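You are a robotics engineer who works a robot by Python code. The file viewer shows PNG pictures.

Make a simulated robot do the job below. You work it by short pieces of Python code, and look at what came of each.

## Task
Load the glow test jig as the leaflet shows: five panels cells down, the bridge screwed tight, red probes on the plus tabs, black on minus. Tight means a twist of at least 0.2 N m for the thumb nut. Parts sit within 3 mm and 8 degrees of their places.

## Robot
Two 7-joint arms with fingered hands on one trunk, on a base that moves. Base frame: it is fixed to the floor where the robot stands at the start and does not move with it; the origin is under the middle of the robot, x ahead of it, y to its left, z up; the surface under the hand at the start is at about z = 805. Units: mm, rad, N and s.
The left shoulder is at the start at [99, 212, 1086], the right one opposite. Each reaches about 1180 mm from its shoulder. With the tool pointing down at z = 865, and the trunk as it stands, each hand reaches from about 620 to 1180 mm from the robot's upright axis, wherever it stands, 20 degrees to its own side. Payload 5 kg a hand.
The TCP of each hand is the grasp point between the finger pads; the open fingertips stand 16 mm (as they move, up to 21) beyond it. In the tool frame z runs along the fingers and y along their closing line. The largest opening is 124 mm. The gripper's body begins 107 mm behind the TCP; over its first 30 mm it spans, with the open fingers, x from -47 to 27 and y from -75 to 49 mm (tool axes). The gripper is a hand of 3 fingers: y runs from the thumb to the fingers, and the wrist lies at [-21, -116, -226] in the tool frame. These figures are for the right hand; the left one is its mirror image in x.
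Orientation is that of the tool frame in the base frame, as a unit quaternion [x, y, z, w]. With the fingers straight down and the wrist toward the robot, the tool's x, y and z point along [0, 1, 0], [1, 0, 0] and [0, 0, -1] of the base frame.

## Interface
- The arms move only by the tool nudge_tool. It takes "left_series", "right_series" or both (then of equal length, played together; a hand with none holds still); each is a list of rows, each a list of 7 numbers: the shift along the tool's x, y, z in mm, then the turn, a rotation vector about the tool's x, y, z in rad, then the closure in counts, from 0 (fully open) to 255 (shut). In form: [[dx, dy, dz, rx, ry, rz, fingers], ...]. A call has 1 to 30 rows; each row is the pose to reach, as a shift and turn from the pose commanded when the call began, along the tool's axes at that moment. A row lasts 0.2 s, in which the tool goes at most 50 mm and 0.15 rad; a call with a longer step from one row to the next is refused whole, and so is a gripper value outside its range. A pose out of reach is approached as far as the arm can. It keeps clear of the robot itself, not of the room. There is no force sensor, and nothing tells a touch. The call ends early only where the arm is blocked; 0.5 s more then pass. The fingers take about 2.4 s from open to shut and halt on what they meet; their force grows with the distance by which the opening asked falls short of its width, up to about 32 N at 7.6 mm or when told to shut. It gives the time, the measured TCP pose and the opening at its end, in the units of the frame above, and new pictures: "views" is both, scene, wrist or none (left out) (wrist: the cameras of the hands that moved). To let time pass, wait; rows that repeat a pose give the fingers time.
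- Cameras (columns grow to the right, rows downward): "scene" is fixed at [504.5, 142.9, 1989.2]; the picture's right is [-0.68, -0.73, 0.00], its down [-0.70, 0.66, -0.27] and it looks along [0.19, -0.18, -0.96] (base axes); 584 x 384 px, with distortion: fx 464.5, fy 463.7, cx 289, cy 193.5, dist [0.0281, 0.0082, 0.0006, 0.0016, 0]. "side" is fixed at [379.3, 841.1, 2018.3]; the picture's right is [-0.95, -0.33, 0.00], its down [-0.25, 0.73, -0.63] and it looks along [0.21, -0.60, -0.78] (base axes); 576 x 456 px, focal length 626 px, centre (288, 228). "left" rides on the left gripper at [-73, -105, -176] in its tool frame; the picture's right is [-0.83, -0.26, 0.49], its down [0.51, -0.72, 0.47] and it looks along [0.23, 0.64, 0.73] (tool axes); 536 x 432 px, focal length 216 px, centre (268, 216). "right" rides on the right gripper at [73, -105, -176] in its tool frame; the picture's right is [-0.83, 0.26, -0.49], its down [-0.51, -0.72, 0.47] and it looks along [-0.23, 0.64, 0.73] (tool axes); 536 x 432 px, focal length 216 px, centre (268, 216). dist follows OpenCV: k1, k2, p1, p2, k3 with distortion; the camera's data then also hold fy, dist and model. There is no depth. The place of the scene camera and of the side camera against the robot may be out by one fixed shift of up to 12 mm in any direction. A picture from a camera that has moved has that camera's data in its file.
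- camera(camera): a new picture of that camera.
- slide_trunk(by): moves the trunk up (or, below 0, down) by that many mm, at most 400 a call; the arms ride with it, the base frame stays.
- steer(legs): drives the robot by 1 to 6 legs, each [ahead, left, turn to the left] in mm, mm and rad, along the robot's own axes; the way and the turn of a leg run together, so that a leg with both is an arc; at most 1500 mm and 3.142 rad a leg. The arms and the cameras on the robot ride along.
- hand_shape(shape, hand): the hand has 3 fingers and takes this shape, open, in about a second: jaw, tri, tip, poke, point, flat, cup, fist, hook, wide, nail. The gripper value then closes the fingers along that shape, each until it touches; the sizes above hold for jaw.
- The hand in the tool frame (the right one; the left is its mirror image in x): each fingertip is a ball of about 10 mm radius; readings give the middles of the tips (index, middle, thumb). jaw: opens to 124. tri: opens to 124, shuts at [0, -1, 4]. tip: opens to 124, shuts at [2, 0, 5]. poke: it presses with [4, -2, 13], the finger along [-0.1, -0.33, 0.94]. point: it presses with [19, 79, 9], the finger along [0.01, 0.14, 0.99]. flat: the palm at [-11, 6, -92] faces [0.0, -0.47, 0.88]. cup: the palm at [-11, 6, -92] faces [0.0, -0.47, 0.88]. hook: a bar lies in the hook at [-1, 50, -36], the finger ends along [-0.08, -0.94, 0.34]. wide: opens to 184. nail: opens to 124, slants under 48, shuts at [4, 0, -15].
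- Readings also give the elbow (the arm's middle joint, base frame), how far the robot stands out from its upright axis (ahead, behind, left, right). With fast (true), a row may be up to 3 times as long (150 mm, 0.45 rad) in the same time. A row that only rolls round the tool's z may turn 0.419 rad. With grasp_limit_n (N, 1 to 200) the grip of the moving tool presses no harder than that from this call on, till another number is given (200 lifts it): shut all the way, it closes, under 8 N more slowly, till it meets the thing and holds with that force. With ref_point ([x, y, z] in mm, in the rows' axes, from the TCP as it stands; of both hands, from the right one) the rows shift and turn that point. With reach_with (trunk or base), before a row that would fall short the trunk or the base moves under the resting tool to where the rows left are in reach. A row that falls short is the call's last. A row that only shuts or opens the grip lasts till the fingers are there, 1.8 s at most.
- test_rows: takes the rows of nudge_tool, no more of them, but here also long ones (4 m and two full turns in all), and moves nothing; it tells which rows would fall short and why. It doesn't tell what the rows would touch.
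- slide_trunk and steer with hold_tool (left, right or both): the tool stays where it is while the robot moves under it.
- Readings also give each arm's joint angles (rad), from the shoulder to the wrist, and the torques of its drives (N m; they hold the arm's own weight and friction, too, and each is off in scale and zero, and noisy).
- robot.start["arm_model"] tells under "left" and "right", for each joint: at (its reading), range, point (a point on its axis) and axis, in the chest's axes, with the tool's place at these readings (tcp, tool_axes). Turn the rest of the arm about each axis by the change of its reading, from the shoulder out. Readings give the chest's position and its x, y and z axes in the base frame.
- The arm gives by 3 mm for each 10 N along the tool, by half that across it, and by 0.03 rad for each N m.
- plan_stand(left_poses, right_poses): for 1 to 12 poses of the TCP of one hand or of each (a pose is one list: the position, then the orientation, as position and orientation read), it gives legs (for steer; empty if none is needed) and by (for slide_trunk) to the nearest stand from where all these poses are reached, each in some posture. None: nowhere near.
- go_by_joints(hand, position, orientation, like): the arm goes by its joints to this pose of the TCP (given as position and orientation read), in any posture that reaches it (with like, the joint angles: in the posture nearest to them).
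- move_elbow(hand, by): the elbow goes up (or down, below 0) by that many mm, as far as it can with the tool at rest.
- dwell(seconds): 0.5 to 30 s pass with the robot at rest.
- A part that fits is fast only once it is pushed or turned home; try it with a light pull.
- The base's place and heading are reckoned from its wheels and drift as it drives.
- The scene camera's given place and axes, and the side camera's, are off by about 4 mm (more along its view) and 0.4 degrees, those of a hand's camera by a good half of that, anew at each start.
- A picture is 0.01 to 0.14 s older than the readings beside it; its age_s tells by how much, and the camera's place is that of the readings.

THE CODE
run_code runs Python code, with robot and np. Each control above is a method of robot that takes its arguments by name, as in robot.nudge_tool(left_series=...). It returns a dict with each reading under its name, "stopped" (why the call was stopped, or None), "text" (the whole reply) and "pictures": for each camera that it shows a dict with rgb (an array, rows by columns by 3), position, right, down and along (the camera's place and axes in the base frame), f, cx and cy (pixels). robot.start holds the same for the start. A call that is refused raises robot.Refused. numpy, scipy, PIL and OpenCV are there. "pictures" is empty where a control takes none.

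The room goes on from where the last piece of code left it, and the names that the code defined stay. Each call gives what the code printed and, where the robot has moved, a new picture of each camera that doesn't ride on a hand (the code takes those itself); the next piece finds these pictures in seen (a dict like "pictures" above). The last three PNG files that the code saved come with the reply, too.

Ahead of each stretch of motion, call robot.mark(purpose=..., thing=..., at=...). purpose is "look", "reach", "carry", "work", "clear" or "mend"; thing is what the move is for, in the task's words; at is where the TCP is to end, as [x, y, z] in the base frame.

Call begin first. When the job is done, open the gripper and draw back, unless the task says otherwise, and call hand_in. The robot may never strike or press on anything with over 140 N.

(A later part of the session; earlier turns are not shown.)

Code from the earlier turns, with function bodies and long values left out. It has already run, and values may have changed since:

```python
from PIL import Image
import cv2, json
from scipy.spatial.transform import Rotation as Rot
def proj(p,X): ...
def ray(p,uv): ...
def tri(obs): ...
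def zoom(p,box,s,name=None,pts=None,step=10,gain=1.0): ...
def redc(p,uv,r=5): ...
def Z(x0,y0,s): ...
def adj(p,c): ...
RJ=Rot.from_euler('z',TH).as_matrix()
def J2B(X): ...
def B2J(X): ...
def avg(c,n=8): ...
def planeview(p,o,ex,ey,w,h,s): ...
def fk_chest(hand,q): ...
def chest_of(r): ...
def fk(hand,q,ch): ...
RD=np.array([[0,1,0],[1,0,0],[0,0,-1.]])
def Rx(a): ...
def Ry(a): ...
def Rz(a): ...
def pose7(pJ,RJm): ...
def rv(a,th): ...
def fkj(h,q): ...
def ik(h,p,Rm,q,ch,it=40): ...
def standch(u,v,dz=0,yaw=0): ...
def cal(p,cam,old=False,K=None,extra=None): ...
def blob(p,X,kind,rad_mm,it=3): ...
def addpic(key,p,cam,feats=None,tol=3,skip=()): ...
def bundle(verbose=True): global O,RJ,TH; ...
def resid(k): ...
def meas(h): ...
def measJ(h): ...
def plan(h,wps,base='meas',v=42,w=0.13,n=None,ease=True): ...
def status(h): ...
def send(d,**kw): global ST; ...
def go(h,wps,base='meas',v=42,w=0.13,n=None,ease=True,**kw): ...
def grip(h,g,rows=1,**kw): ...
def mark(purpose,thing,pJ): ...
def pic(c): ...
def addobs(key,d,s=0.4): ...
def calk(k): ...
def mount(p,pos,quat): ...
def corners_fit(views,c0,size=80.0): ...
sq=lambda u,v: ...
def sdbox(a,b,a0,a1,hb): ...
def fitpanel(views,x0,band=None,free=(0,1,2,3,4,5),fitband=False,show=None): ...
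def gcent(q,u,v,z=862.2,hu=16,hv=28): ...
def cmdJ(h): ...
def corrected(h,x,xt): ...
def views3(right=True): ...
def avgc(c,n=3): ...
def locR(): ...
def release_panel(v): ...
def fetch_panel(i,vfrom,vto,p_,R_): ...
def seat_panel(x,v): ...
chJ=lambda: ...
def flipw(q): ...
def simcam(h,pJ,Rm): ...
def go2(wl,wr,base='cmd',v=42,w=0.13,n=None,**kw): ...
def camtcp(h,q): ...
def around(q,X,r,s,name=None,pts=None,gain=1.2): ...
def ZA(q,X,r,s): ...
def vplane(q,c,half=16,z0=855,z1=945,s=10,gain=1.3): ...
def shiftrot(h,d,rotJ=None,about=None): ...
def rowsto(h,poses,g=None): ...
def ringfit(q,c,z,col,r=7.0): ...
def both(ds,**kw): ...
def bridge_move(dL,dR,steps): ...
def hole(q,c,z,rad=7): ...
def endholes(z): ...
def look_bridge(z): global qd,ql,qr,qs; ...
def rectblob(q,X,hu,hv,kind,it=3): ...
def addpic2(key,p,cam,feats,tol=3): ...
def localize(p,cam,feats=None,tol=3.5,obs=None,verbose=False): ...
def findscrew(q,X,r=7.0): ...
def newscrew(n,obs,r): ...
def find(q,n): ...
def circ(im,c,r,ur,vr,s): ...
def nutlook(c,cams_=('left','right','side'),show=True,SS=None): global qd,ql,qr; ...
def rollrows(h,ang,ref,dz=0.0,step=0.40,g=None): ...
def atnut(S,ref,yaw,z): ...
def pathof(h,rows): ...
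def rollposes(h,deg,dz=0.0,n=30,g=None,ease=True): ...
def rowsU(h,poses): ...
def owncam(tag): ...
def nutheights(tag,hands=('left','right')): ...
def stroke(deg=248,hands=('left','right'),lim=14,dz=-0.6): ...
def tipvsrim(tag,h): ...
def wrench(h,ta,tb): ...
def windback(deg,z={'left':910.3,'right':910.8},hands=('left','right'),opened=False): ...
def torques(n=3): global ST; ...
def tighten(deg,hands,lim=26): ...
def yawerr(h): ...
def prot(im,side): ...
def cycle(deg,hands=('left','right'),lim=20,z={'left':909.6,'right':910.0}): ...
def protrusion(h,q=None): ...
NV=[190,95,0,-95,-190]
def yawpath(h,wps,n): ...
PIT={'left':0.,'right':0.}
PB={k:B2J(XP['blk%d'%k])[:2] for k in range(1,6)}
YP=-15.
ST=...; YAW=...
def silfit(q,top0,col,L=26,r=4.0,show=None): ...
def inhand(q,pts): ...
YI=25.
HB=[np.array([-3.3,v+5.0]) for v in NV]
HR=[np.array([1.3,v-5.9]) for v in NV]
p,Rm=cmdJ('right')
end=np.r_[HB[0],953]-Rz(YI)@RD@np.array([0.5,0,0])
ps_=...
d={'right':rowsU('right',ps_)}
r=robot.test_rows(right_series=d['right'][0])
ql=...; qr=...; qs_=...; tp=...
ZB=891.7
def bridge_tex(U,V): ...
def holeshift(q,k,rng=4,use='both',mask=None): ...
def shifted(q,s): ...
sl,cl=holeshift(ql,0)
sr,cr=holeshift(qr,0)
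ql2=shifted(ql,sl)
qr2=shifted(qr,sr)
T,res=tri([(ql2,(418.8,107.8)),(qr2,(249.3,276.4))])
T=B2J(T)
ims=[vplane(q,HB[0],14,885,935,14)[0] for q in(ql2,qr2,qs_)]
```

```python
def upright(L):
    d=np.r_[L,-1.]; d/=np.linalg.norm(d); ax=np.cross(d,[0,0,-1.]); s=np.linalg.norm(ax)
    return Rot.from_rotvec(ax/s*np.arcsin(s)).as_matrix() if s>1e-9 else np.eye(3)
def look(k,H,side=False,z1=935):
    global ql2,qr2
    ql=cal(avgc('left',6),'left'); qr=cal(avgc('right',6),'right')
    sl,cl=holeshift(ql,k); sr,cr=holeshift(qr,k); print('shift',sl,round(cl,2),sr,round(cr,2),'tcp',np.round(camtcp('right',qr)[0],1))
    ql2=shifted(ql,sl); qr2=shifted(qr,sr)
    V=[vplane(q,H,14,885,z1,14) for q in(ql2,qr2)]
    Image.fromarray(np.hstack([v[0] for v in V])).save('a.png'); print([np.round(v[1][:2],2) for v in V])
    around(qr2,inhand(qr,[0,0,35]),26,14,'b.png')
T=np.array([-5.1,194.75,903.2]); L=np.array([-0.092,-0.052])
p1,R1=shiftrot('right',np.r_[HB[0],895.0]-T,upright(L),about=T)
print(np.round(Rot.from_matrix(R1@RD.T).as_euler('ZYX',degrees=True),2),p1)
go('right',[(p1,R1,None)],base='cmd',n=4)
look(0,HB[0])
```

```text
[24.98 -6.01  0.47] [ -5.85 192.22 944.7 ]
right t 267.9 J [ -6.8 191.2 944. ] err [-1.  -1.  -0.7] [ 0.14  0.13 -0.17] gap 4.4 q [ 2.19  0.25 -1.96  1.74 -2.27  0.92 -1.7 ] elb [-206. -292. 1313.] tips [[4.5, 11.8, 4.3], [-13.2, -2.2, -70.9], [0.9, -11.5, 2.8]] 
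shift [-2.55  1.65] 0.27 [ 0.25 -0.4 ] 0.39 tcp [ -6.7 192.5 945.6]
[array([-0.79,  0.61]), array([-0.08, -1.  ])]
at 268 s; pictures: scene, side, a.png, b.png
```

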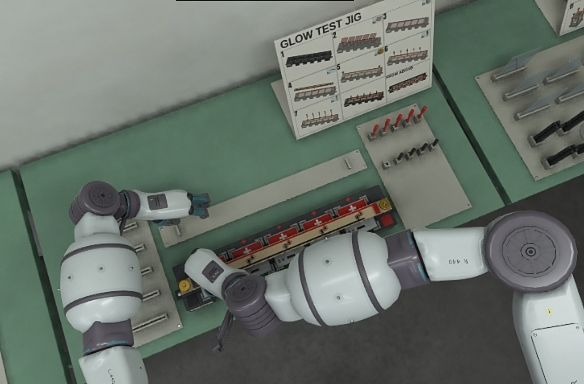

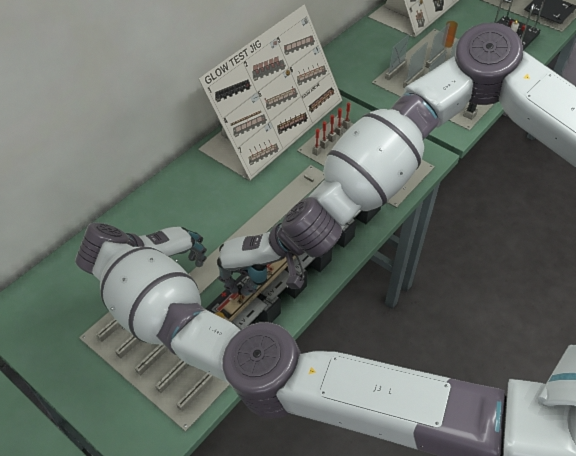

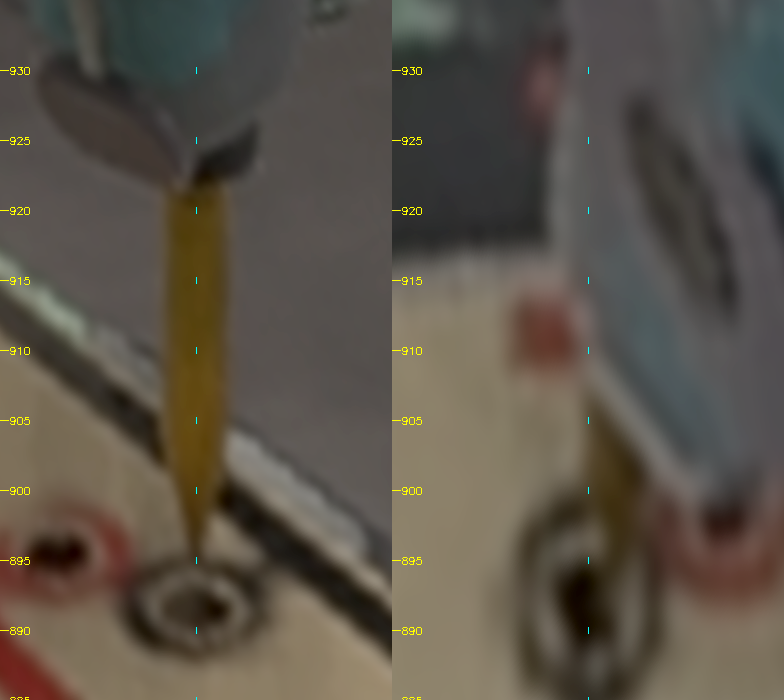

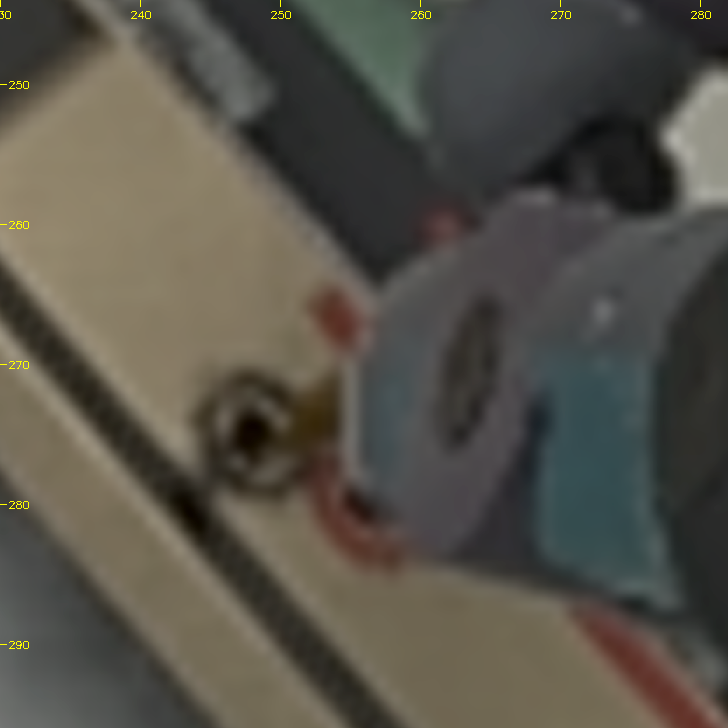

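```python
p,Rm=cmdJ('right'); c=np.array([1.7,2.4,0])
send({'right':rowsto('right',[(p+c+[0,0,0.3],Rm),(p+c+[0,0,-0.5],Rm),(p+c+[0,0,-3],Rm),(p+c+[0,0,-5.5],Rm)])})
look(0,HB[0])
```

```text
right t 269.0 J [ -3.5 194.9 939.9] err [0.7 0.2 0.7] [ 0.14  0.13 -0.17] gap 4.5 q [ 2.18  0.24 -1.96  1.73 -2.28  0.92 -1.7 ] elb [-202. -290. 1308.] tips [[4.5, 11.8, 4.3], [-13.2, -2.2, -70.9], [1.9, -11.8, 3.3]] 
shift [-2.45  1.55] 0.25 [0.55 0.4 ] 0.33 tcp [ -3.6 194.6 939.6]
[array([-0.79,  0.61]), array([-0.09, -1.  ])]
at 269 s; pictures: scene, side, a.png, b.png
```

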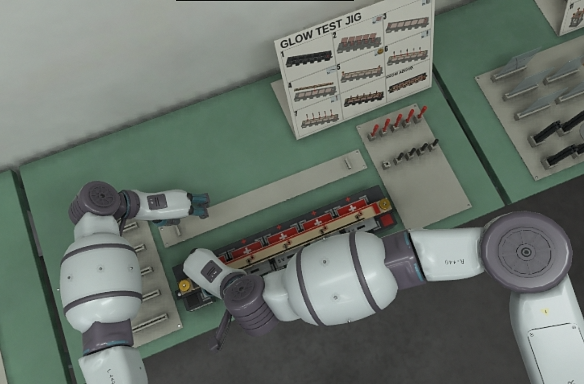

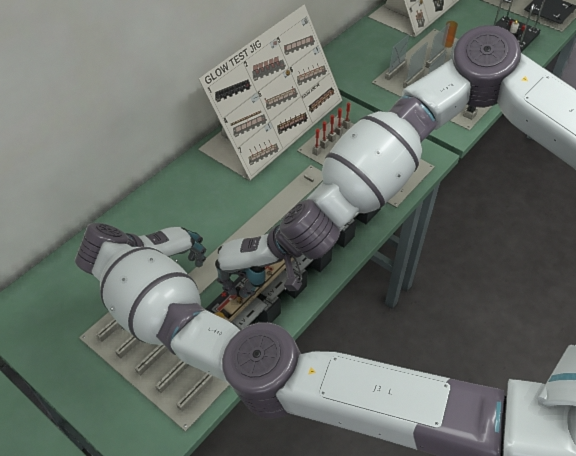

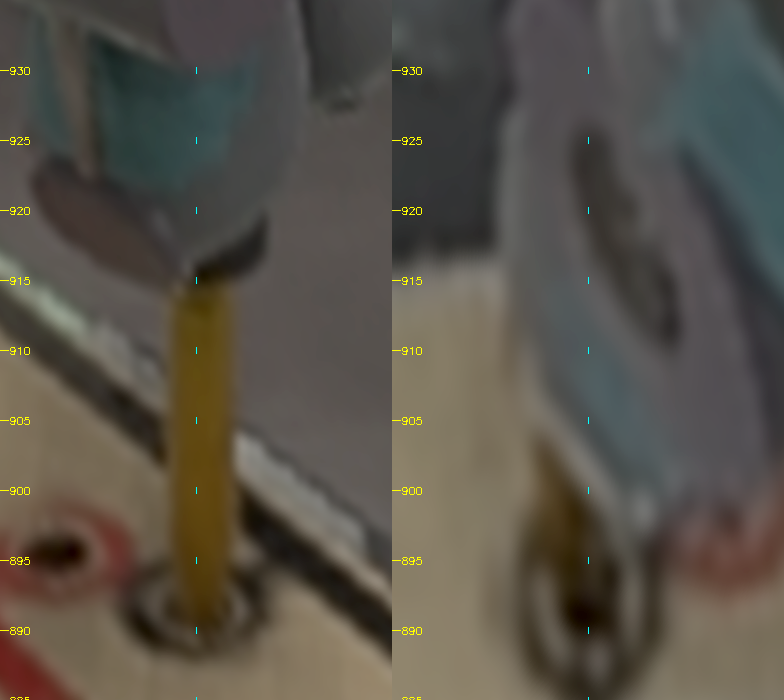

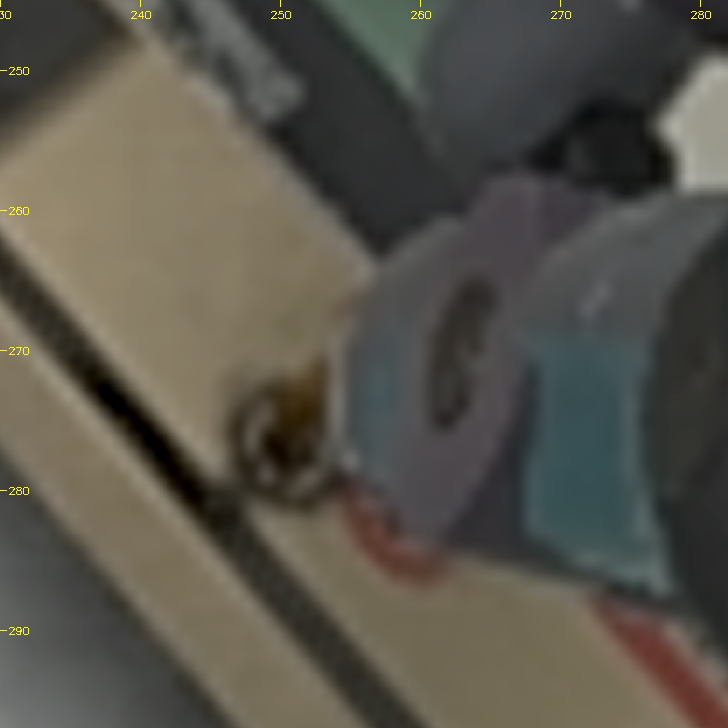

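```python
p,Rm=cmdJ('right'); c=np.array([-0.4,-1.0,0]); T0=ST['right_joint torques']
mark('work','black probe',p+c+[0,0,-26])
send({'right':rowsto('right',[(p+c+[0,0,-z],Rm) for z in(2,5,9,13,17,20)])})
print(wrench('right',ST['right_joint torques'],T0))
look(0,HB[0])
around(ql2,J2B(np.r_[HB[0],885]),60,7,'c.png')
```

```text
right t 270.7 J [ -5.4 193.2 917. ] err [-0.9 -0.4 -2.2] [ 0.14  0.13 -0.17] gap 4.5 q [ 2.15  0.24 -1.97  1.72 -2.32  0.91 -1.69] elb [-206. -288. 1294.] tips [[4.5, 11.8, 4.3], [-13.2, -2.2, -70.9], [1.9, -11.8, 3.3]] 
(array([ 2.7,  2.5, -2. ]), array([-0.35,  0.13, -0.04]), 0.14)
shift [-2.5   1.95] 0.3 [3.8  1.45] 0.82 tcp [ -5.7 192.8 918.9]
[array([-0.79,  0.61]), array([-0.08, -1.  ])]
at 271 s; pictures: scene, side, a.png, b.png, c.png
```

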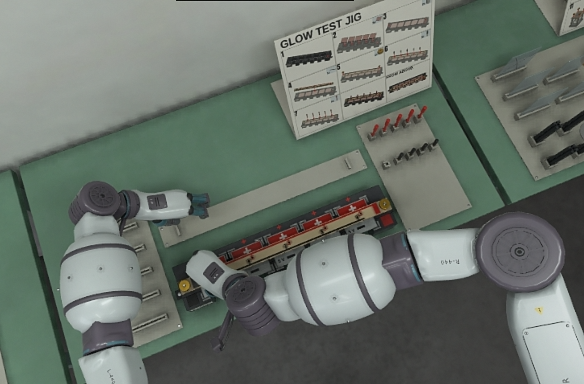

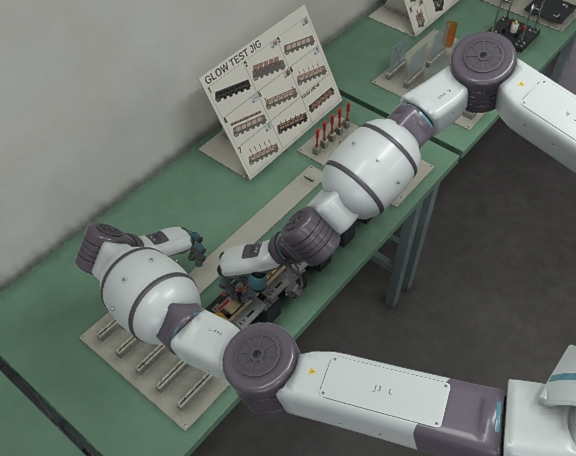

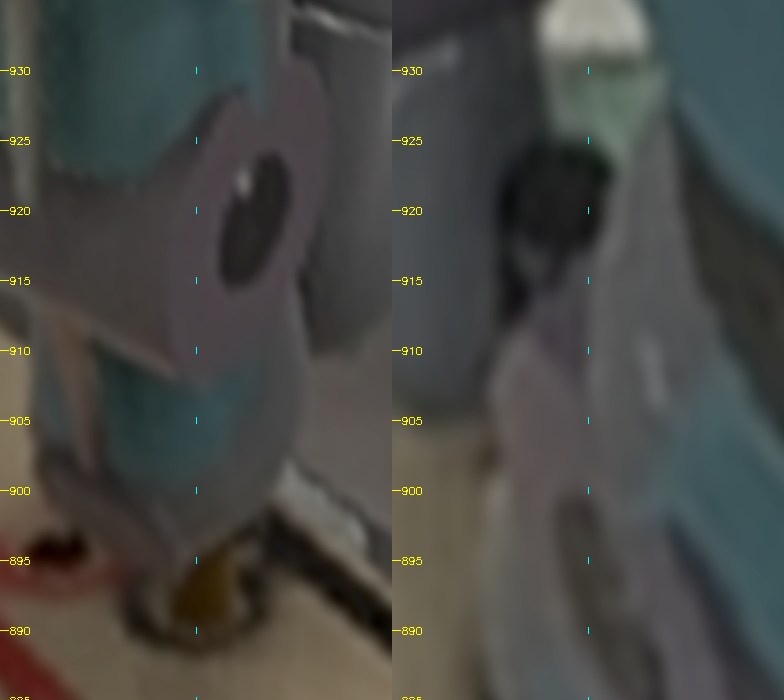

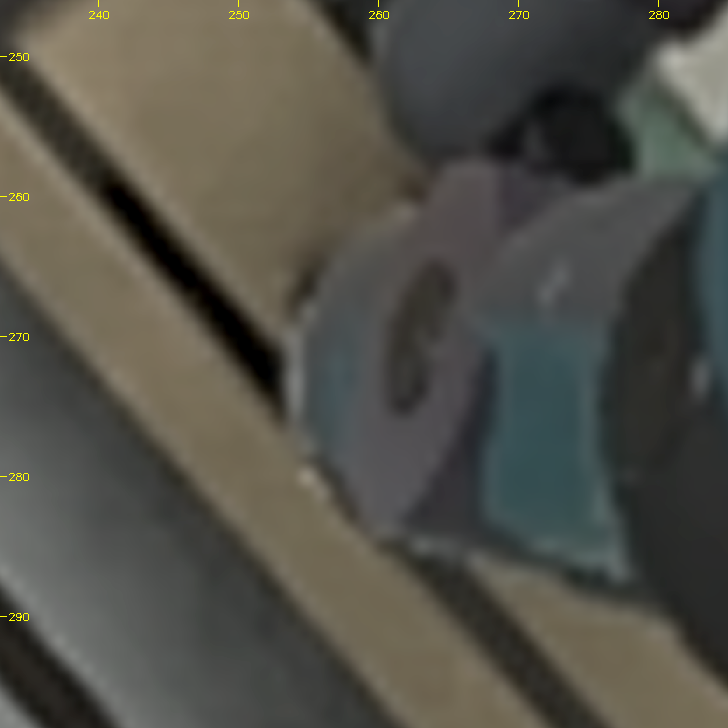

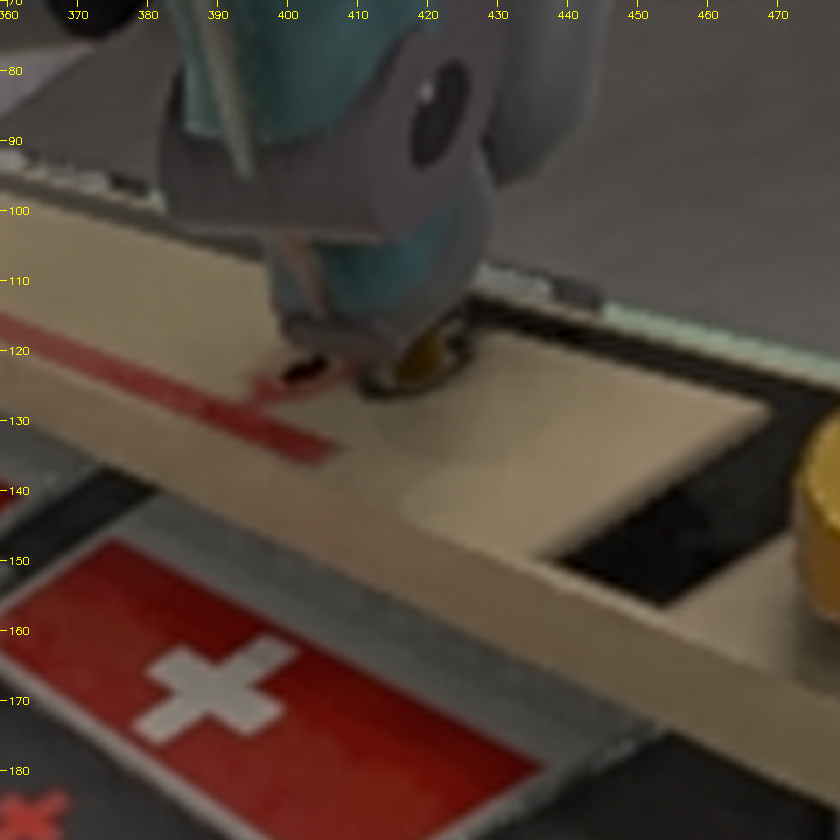

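```python
p,Rm=cmdJ('right'); c=np.array([0.4,0.5,0]); T0=ST['right_joint torques']; q0=ql2
send({'right':rowsto('right',[(p+c+[0,0,-z],Rm) for z in(2,4,6,7.5)])})
print(wrench('right',ST['right_joint torques'],T0))
look(0,HB[0])
print(localize(avgc('right',4),'right',verbose=True) is None)
Image.fromarray(np.hstack([np.array(around(q,J2B(np.r_[HB[0],905]),40,7)) for q in(q0,ql2)])).save('c.png')
```

```text
right t 272.0 J [ -4.3 194.1 912.1] err [-0.1  0.   0.4] [ 0.14  0.13 -0.17] gap 4.5 q [ 2.14  0.24 -1.98  1.72 -2.33  0.91 -1.69] elb [-202. -288. 1290.] tips [[4.5, 11.8, 4.3], [-13.2, -2.2, -70.9], [1.9, -11.8, 3.3]] 
(array([-3.1, -1.3,  1.6]), array([0.1 , 0.18, 0.25]), 0.14)
shift [-2.7   3.15] 0.67 [0.25 1.2 ] 0.84 tcp [ -4.1 194.5 912.8]
[array([-0.79,  0.61]), array([-0.09, -1.  ])]
loc [-0.2 -0.4 -0.6 -0.2  0.9 -0.7] {'min1': [0.1, 0.1], 'min2': [0.0, 0.0], 'plus2': [-0.0, -0.1], 'plus3': [-0.1, 0.0]}
False
at 272 s; pictures: scene, side, a.png, b.png, c.png
```

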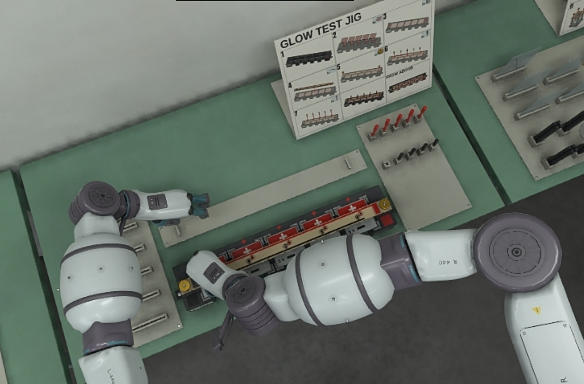

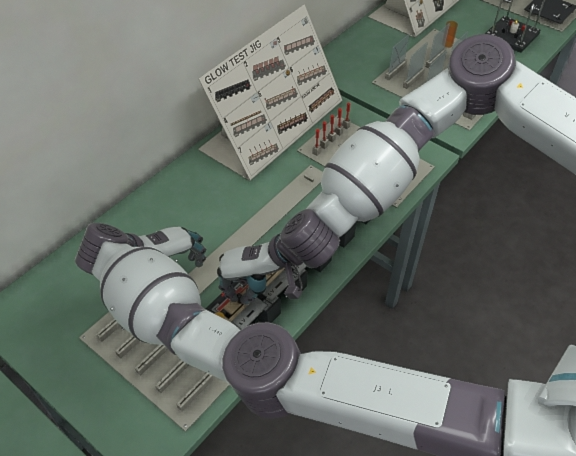

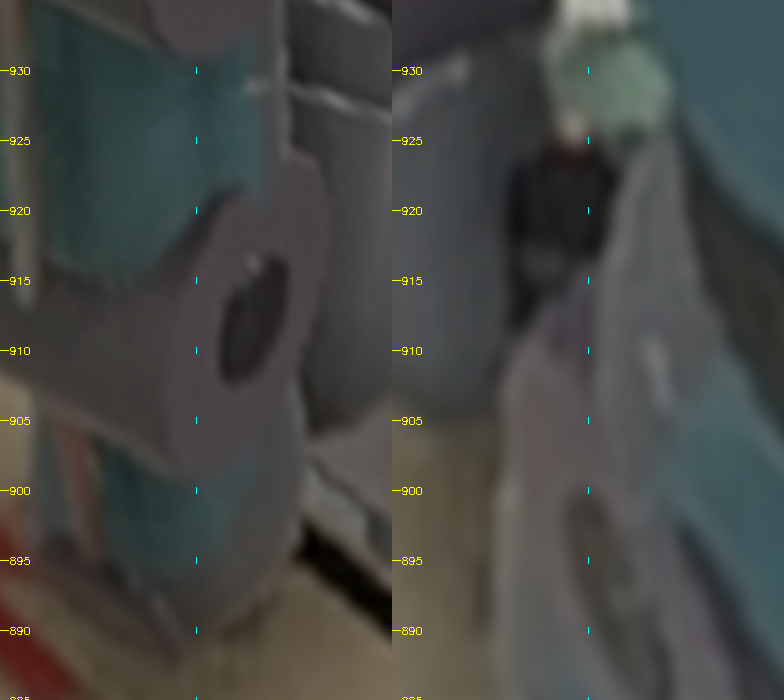

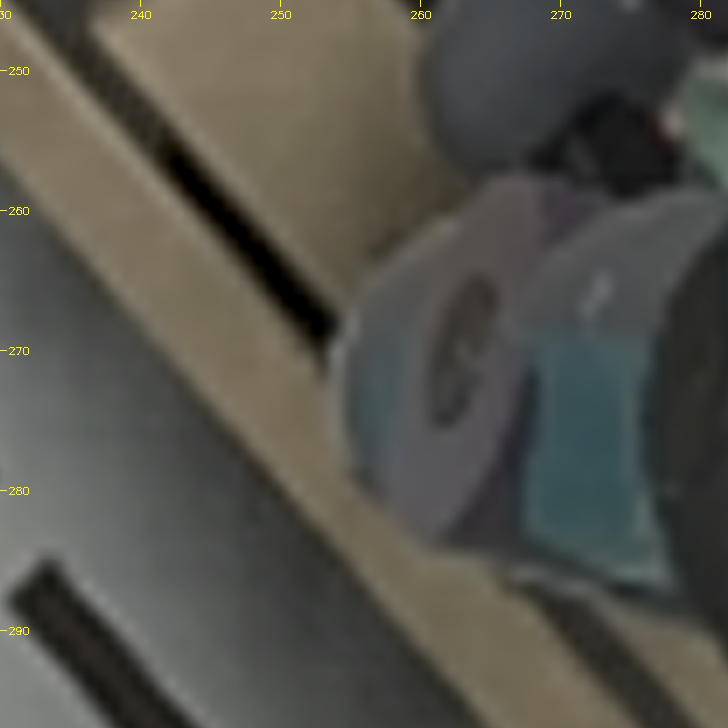

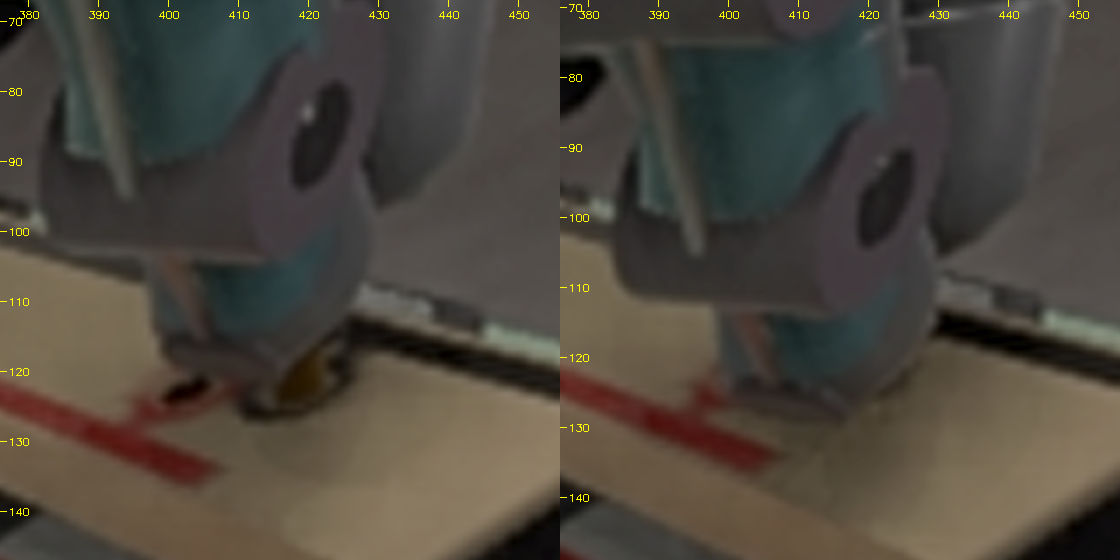

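```python
p,Rm=cmdJ('right'); T1=ST['right_joint torques']; q0=ql2; qr0=qr2
send({'right':rowsto('right',[(p+[0,0,-z],Rm) for z in(1.3,2.6)])})
print(wrench('right',ST['right_joint torques'],T1),wrench('right',ST['right_joint torques'],T0))
ql=cal(avgc('left',6),'left'); qr=localize(avgc('right',6),'right',verbose=True); print(camtcp('right',qr)[0])
Image.fromarray(np.hstack([np.array(zoom(q,(380,70,450,140),8)) for q in(q0,ql)])).save('c.png')
Image.fromarray(np.hstack([np.array(zoom(q,(235,240,290,295),10)) for q in(qr0,qr)])).save('b.png')
```

```text
right t 272.7 J [ -3.7 193.  912. ] err [ 0.5 -1.1  2.9] [ 0.14  0.14 -0.33] gap 4.6 q [ 2.14  0.24 -1.98  1.72 -2.33  0.91 -1.68] elb [-204. -289. 1291.] tips [[4.5, 11.8, 4.3], [-13.2, -2.2, -70.9], [1.6, -12.1, 2.9]] 
(array([-0.1,  0.7, -5.5]), array([-0.03, -0.28, -0.26]), 0.14) (array([-3.2, -0.6, -3.9]), array([ 0.06, -0.1 , -0.01]), 0.14)
loc [ 0.2 -1.3  0.5  2.2  1.9 -0.9] {'min2': [0.1, 0.1], 'plus2': [0.0, -0.1], 'plus3': [-0.1, 0.0]}
[ -4.41 194.18 912.16]
at 273 s; pictures: scene, side, c.png, b.png
```

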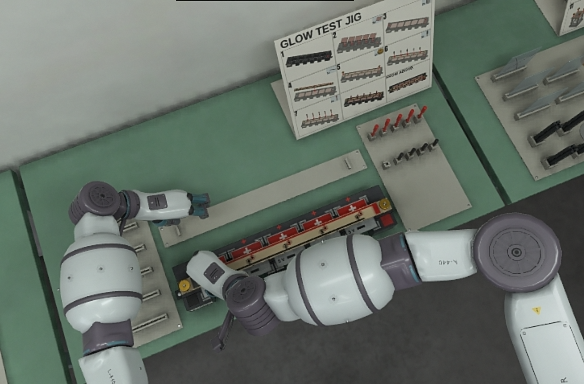

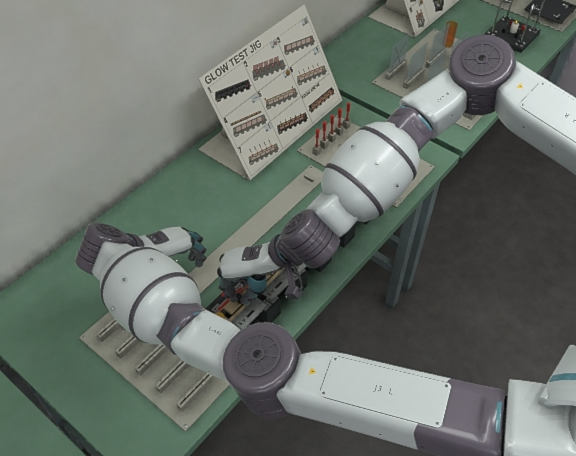

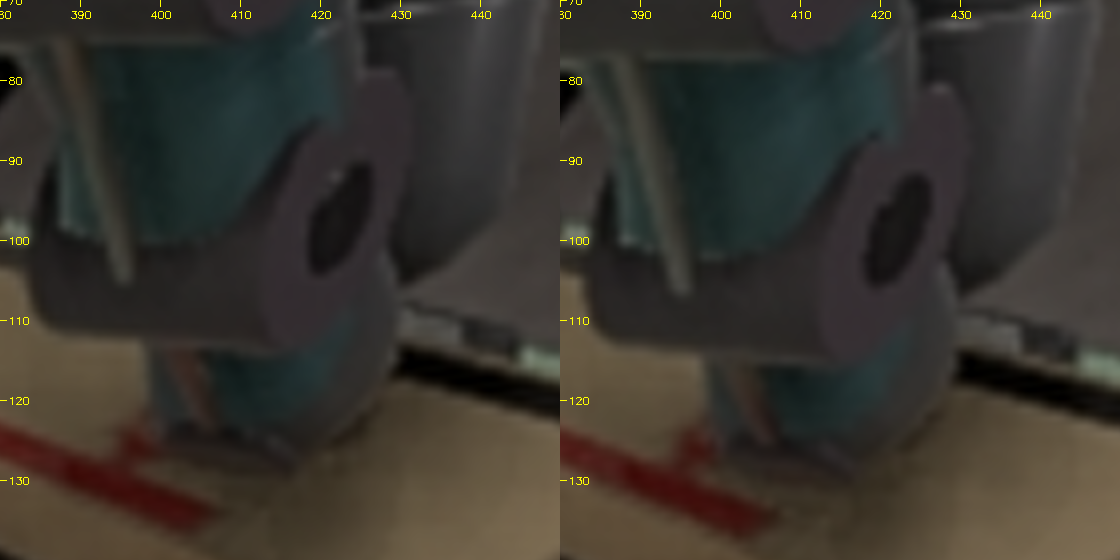

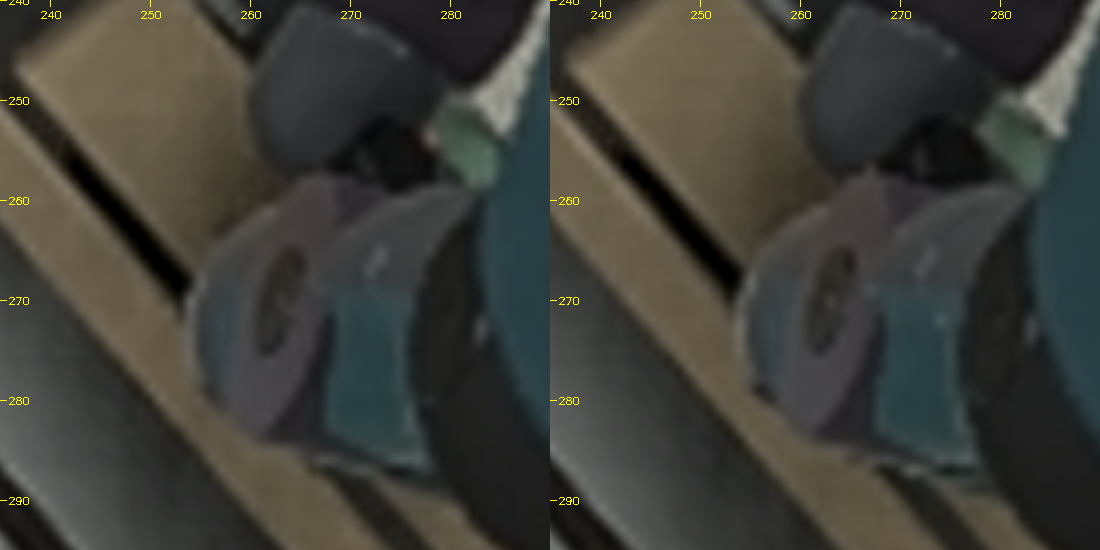

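```python
YAW['right']=25.; PIT['right']=6.
PP=6.
def RR_(yaw,pit): return Rz(yaw)@Ry(-pit)@RD
GP=np.array([2.3,0.3,5.0])   # the probe's axis passes here in the tool frame
def pickpose(xy,zc,yaw=None):
    Rm=RR_(YP if yaw is None else yaw,PP); return np.r_[xy,zc]-Rm@GP,Rm
def release(relief,up):
    p,Rm=cmdJ('right'); a=p+[0,0,relief]
    mark('clear',THING,a+[0,0,up])
    send({'right':rowsto('right',[(a,Rm,255),(a,Rm,190),(a,Rm,190),(a+[0,0,2],Rm,190),(a+[0,0,up*0.5],Rm,190),(a+[0,0,up],Rm,190)])})
def fetch(xy,zc,hov=27,zt=965):
    p,Rm=cmdJ('right'); e=Rot.from_matrix(Rm@RD.T).as_euler('ZYX',degrees=True); YAW['right']=e[0]; PIT['right']=-e[1]
    pg,Rg=pickpose(xy,zc); hv=pg+[0,0,hov]; D=np.linalg.norm(hv[:2]-p[:2])
    mid=p+(hv-p)*0.45; mid[2]=zt; pre=hv+(p-hv)*(45/D); pre[2]=max(hv[2]+32,zt-45)
    wps=[(mid,e[0]+(YP-e[0])*0.45,PP,190,0.45*D),(pre,YP+2,PP,190,0.55*D-35),(hv,YP,PP,190,75)]
    n=int(np.ceil((D+50)/42))+1
    ps_=yawpath('right',wps,n); mark('reach',THING,pg); send({'right':rowsU('right',ps_)})
THING='black probe'
qq=cal(pic('right'),'right'); tp,tR=camtcp('right',qq)
for uv,zt in(((274.3,256),-6.2),((249.3,276.4),50.3)):
    o=tR.T@(B2J(qq['position'])-tp); d=tR.T@RJ.T@ray(qq,uv); print(np.round(o+d*(zt-o[2])/d[2],2))
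release(2.6,42)
ql=cal(avgc('left',6),'left'); ql2=shifted(ql,(-2.45,1.55)); Image.fromarray(vplane(ql2,HB[0],14,885,935,14)[0]).save('c.png')
around(cal(avgc('right',6),'right'),J2B(np.r_[HB[0],900]),30,12,'b.png')
```

```text
[ 0.83  1.75 -6.2 ]
[-0.59 -2.97 50.3 ]
right t 275.5 J [ -2.9 193.6 954.1] err [ 1.2 -0.5  0.4] [ 0.18  0.25 -0.25] gap 31.5 q [ 2.19  0.25 -1.96  1.74 -2.26  0.92 -1.72] elb [-205. -291. 1322.] tips [[1.0, 26.0, 5.5], [-12.3, -3.9, -58.0], [0.1, -26.6, 3.5]]
at 276 s; pictures: scene, side, c.png, b.png
```

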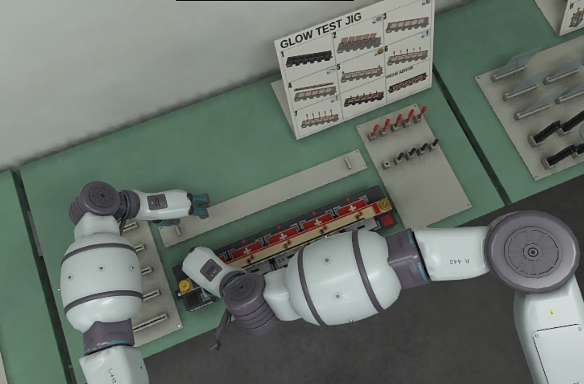

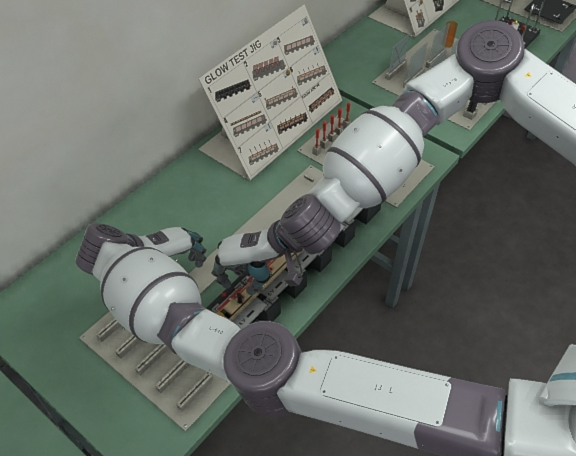

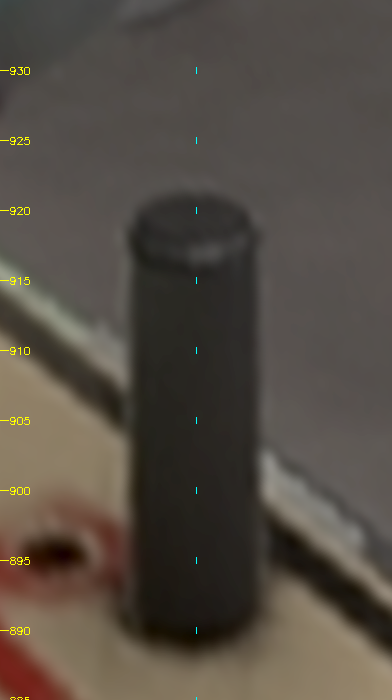

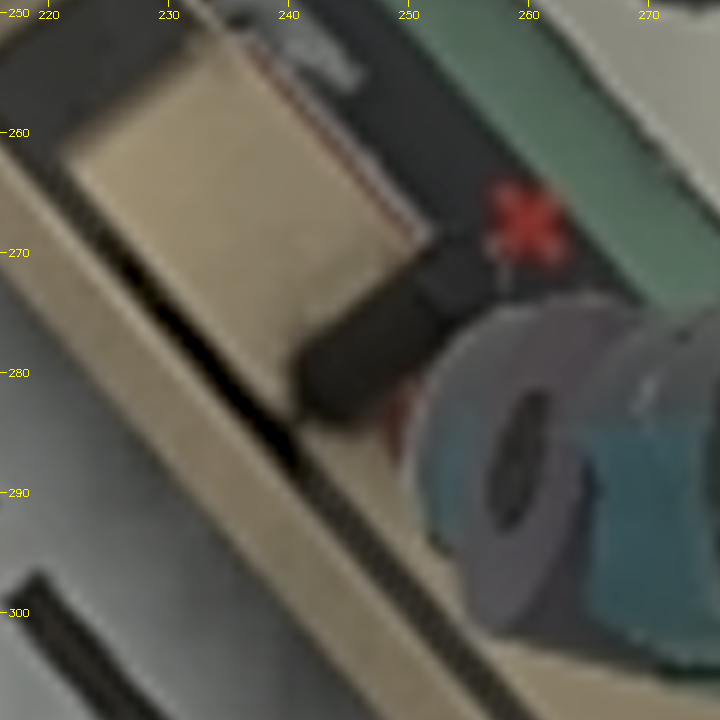

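```python
def seehead(xy,ztop,col='b'):
    qr=cal(avgc('right',6),'right'); tp,tR=camtcp('right',qr)
    x,e=silfit(qr,np.r_[xy,ztop],col,L=24,r=4.5)
    print('head',np.round(x,2),round(e,2),'tcp',np.round(tp,1),'cmd',np.round(cmdJ('right')[0],1))
    around(qr,J2B(np.r_[xy,ztop-8]),30,10,'a.png',J2B(np.array([np.r_[x[:2],ztop],np.r_[x[:2]+x[2:4],ztop-24]])))
    return x
fetch(PB[2],851)
x=seehead(PB[2],860.6)
```

```text
right t 279.3 J [ 108.5 -373.7  882.9] err [-0.5 -0.7 -0. ] [-0.05  0.12 -0.09] gap 31.5 q [ 2.18  0.94 -2.14  1.64 -2.35  0.82 -1.71] elb [-367. -577. 1282.] tips [[1.0, 26.0, 5.5], [-12.3, -3.9, -58.0], [0.1, -26.6, 3.5]] 
head [ 111.31 -372.46   -0.53    0.27    4.58] 0.16 tcp [ 108.9 -373.1  883.3] cmd [ 109.  -373.   882.9]
at 279 s; pictures: scene, side, a.png
```

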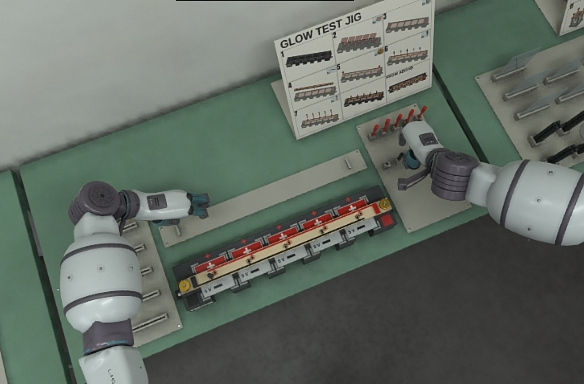

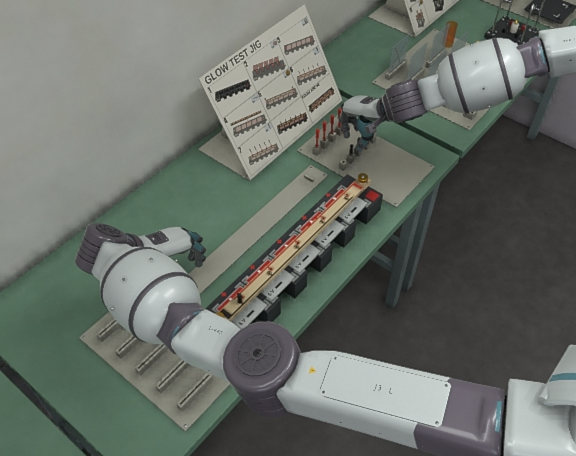

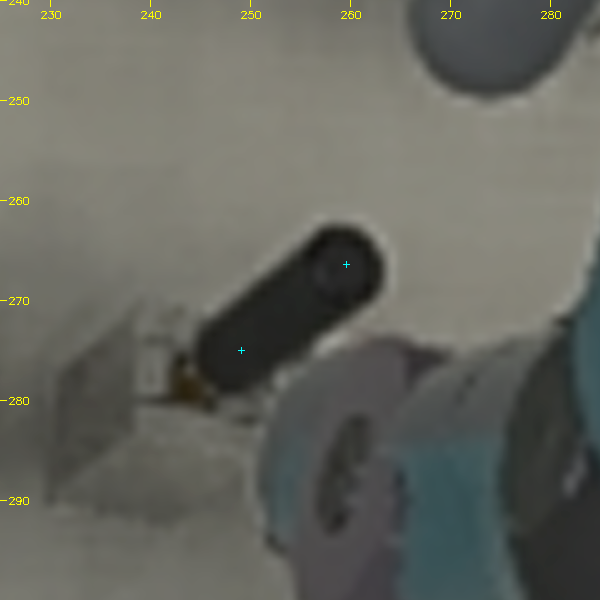

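```python
def take(x,ztop,zc,lim=14):
    xy=x[:2]+x[2:4]*(ztop-zc)/24*0.5+np.array([-0.3,0.3])
    pg,Rg=pickpose(xy,zc)
    go('right',[(pg,Rg,205)],base='cmd',n=4)
    grip('right',255,rows=4,grasp_limit_n=lim)
    g=ST['right_finger_gap']; assert 2.5<g<9,('gap',g)
def carry(H,tipT,gap=7.0,out=40,zt=968,yaw=None,ub=60):
    yaw=YI if yaw is None else yaw
    p,Rm=cmdJ('right'); YAW['right']=YP; PIT['right']=PP
    end=np.r_[H,ZB+gap]-RR_(yaw,PP)@tipT
    mark('carry',THING,end-[0,0,gap+29])
    a=p+[0,0,out]; D=np.linalg.norm(end[:2]-p[:2])
    b=np.array([max(p[0]-25,ub+20),-262.,zt-18]); pre=np.array([end[0]+7,end[1]-24,max(end[2]+9,zt-10)])
    d1=np.linalg.norm(b-a); d2=np.linalg.norm(pre-b); mid=(b+pre)/2; mid[2]=zt
    yy=lambda s: YP+(yaw-YP)*s/(d1+d2)
    wps=[(a,YP,PP,255,out*2.4),(b,yy(d1),PP,255,d1),(mid,yy(d1+d2/2),PP,255,d2/2),(pre,yaw-0.5,PP,255,d2/2),(end,yaw,PP,255,55)]
    n=int(np.ceil((out*2.4+d1+d2+55)/43))+1
    while True:
        ps_=yawpath('right',wps,n); P=np.array([p]+[q[0] for q in ps_])
        if np.linalg.norm(np.diff(P,axis=0),axis=1).max()<49: break
        n+=1
    tips=np.array([q[0]+q[1]@tipT for q in ps_]); print('tip path',np.round(tips).astype(int).tolist())
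    return {'right':rowsU('right',ps_)}
take(x,860.6,851)
TIPB=np.array([2.0,-3.5,50.3])
d=carry(HB[1],TIPB); send(d)
look(1,HB[1])
```

```text
right t 280.4 J [ 108.3 -374.5  854.6] err [-1.2 -0.4 -1.3] [-0.14  0.2  -0.09] gap 23.3 q [ 2.13  0.92 -2.13  1.62 -2.39  0.8  -1.68] elb [-360. -572. 1267.] tips [[2.6, 20.3, 4.0], [-12.3, -3.9, -58.0], [0.0, -23.2, 3.3]] 
right t 282.5 J [ 108.1 -374.4  855.1] err [-1.4 -0.3 -0.8] [-0.05  0.12 -0.09] gap 2.7 q [ 2.13  0.93 -2.13  1.62 -2.39  0.8  -1.68] elb [-360. -572. 1267.] tips [[3.2, 9.3, 5.3], [-12.4, -3.7, -70.0], [-1.7, -11.0, 2.2]] 
tip path [[112, -373, 817], [112, -373, 833], [112, -372, 849], [106, -349, 868], [97, -306, 886], [87, -264, 899], [79, -227, 905], [69, -190, 911], [60, -152, 915], [51, -114, 917], [41, -76, 917], [31, -34, 916], [21, 8, 914], [12, 46, 911], [4, 74, 908], [-1, 93, 902], [-3, 100, 899]]
right t 286.4 J [ -5.1  95.7 948.8] err [-1.  -1.7 -0.3] [ 0.29 -0.06 -0.17] gap 1.8 q [ 2.23  0.44 -2.    1.87 -2.31  0.88 -1.75] elb [-229. -383. 1320.] tips [[3.6, 11.5, 6.4], [-11.7, -3.5, -70.7], [2.4, -11.4, 3.1]] 
shift [-1.6  1. ] 0.23 [ 0.6  -0.75] 0.36 tcp [ -4.5  97.8 949.4]
[array([-0.91,  0.42]), array([-0.08, -1.  ])]
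at 286 s; pictures: scene, side, a.png, b.png
```

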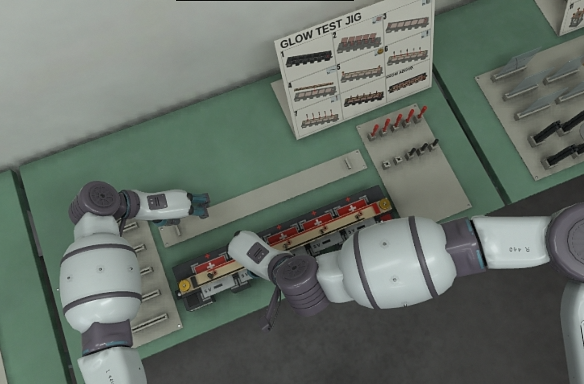

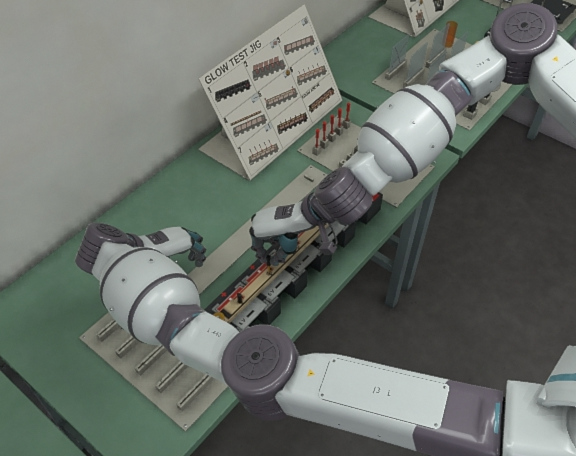

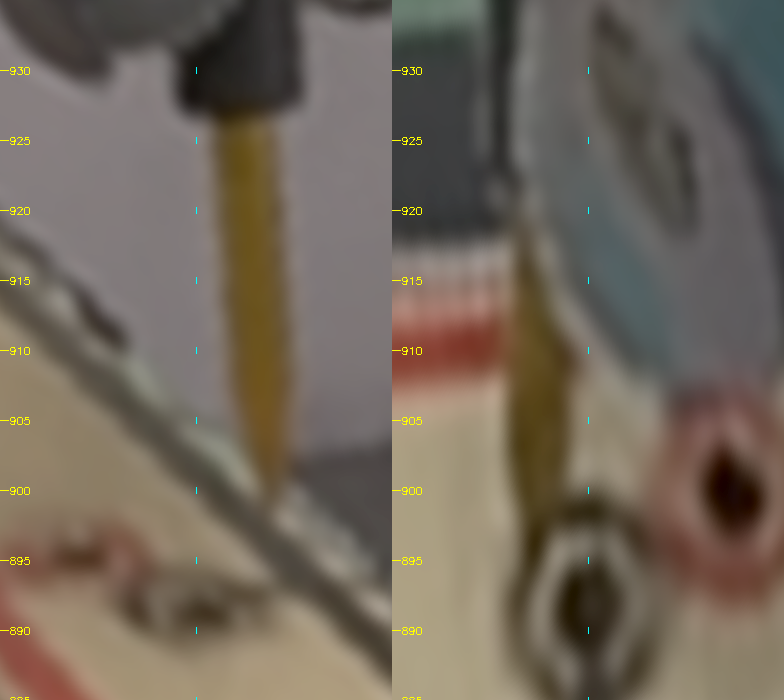

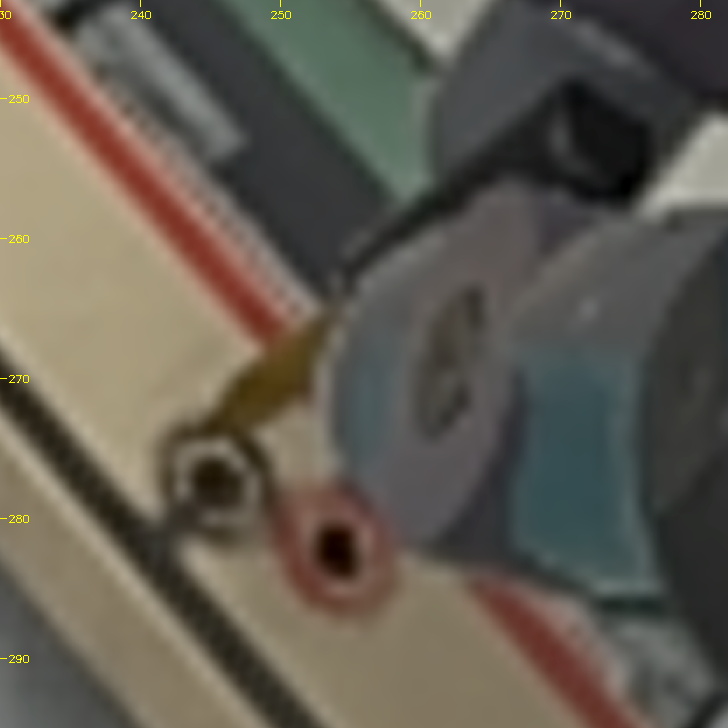

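```python
def solve2(H,aL,aR):
    A=np.array([vplane(q,H,2,890,892,2)[1][:2] for q in(ql2,qr2)]); return np.linalg.solve(A,[aL,aR])
def align(H,T,L,z=894.0,n=4):
    # the tracking error that stands now is not carried over to the next pose
    err=0.5*(camtcp('right',qr2)[0]+measJ('right')[0])-cmdJ('right')[0]
    p1,R1=shiftrot('right',np.r_[H,z]-T+0.6*err,upright(L),about=T)
    print('err',np.round(err,1),np.round(Rot.from_matrix(R1@RD.T).as_euler('ZYX',degrees=True),2),np.round(p1,1))
    go('right',[(p1,R1,None)],base='cmd',n=n)
e=solve2(HB[1],5.4,-3.7); L=solve2(HB[1],0.069,-0.035); print(e,L)
align(HB[1],np.r_[HB[1]+e,899.2],L)
look(1,HB[1])
```

```text
[-4.07  4.06] [-0.06  0.04]
err [-0.7 -0.7  0. ] [25.43 -8.   -3.5 ] [ -3.3  95.  944.2]
right t 287.7 J [ -3.7  94.6 944.7] err [-0.4 -0.4  0.5] [-0.13  0.25 -0.2 ] gap 1.2 q [ 2.22  0.42 -2.01  1.88 -2.38  0.93 -1.72] elb [-228. -371. 1320.] tips [[3.6, 11.5, 6.4], [-11.7, -3.5, -70.7], [1.5, -11.0, 2.1]] 
shift [-1.65  1.2 ] 0.3 [-0.75  1.4 ] 0.35 tcp [ -5.1  94.8 943. ]
[array([-0.91,  0.42]), array([-0.11, -0.99])]
at 288 s; pictures: scene, side, a.png, b.png
```

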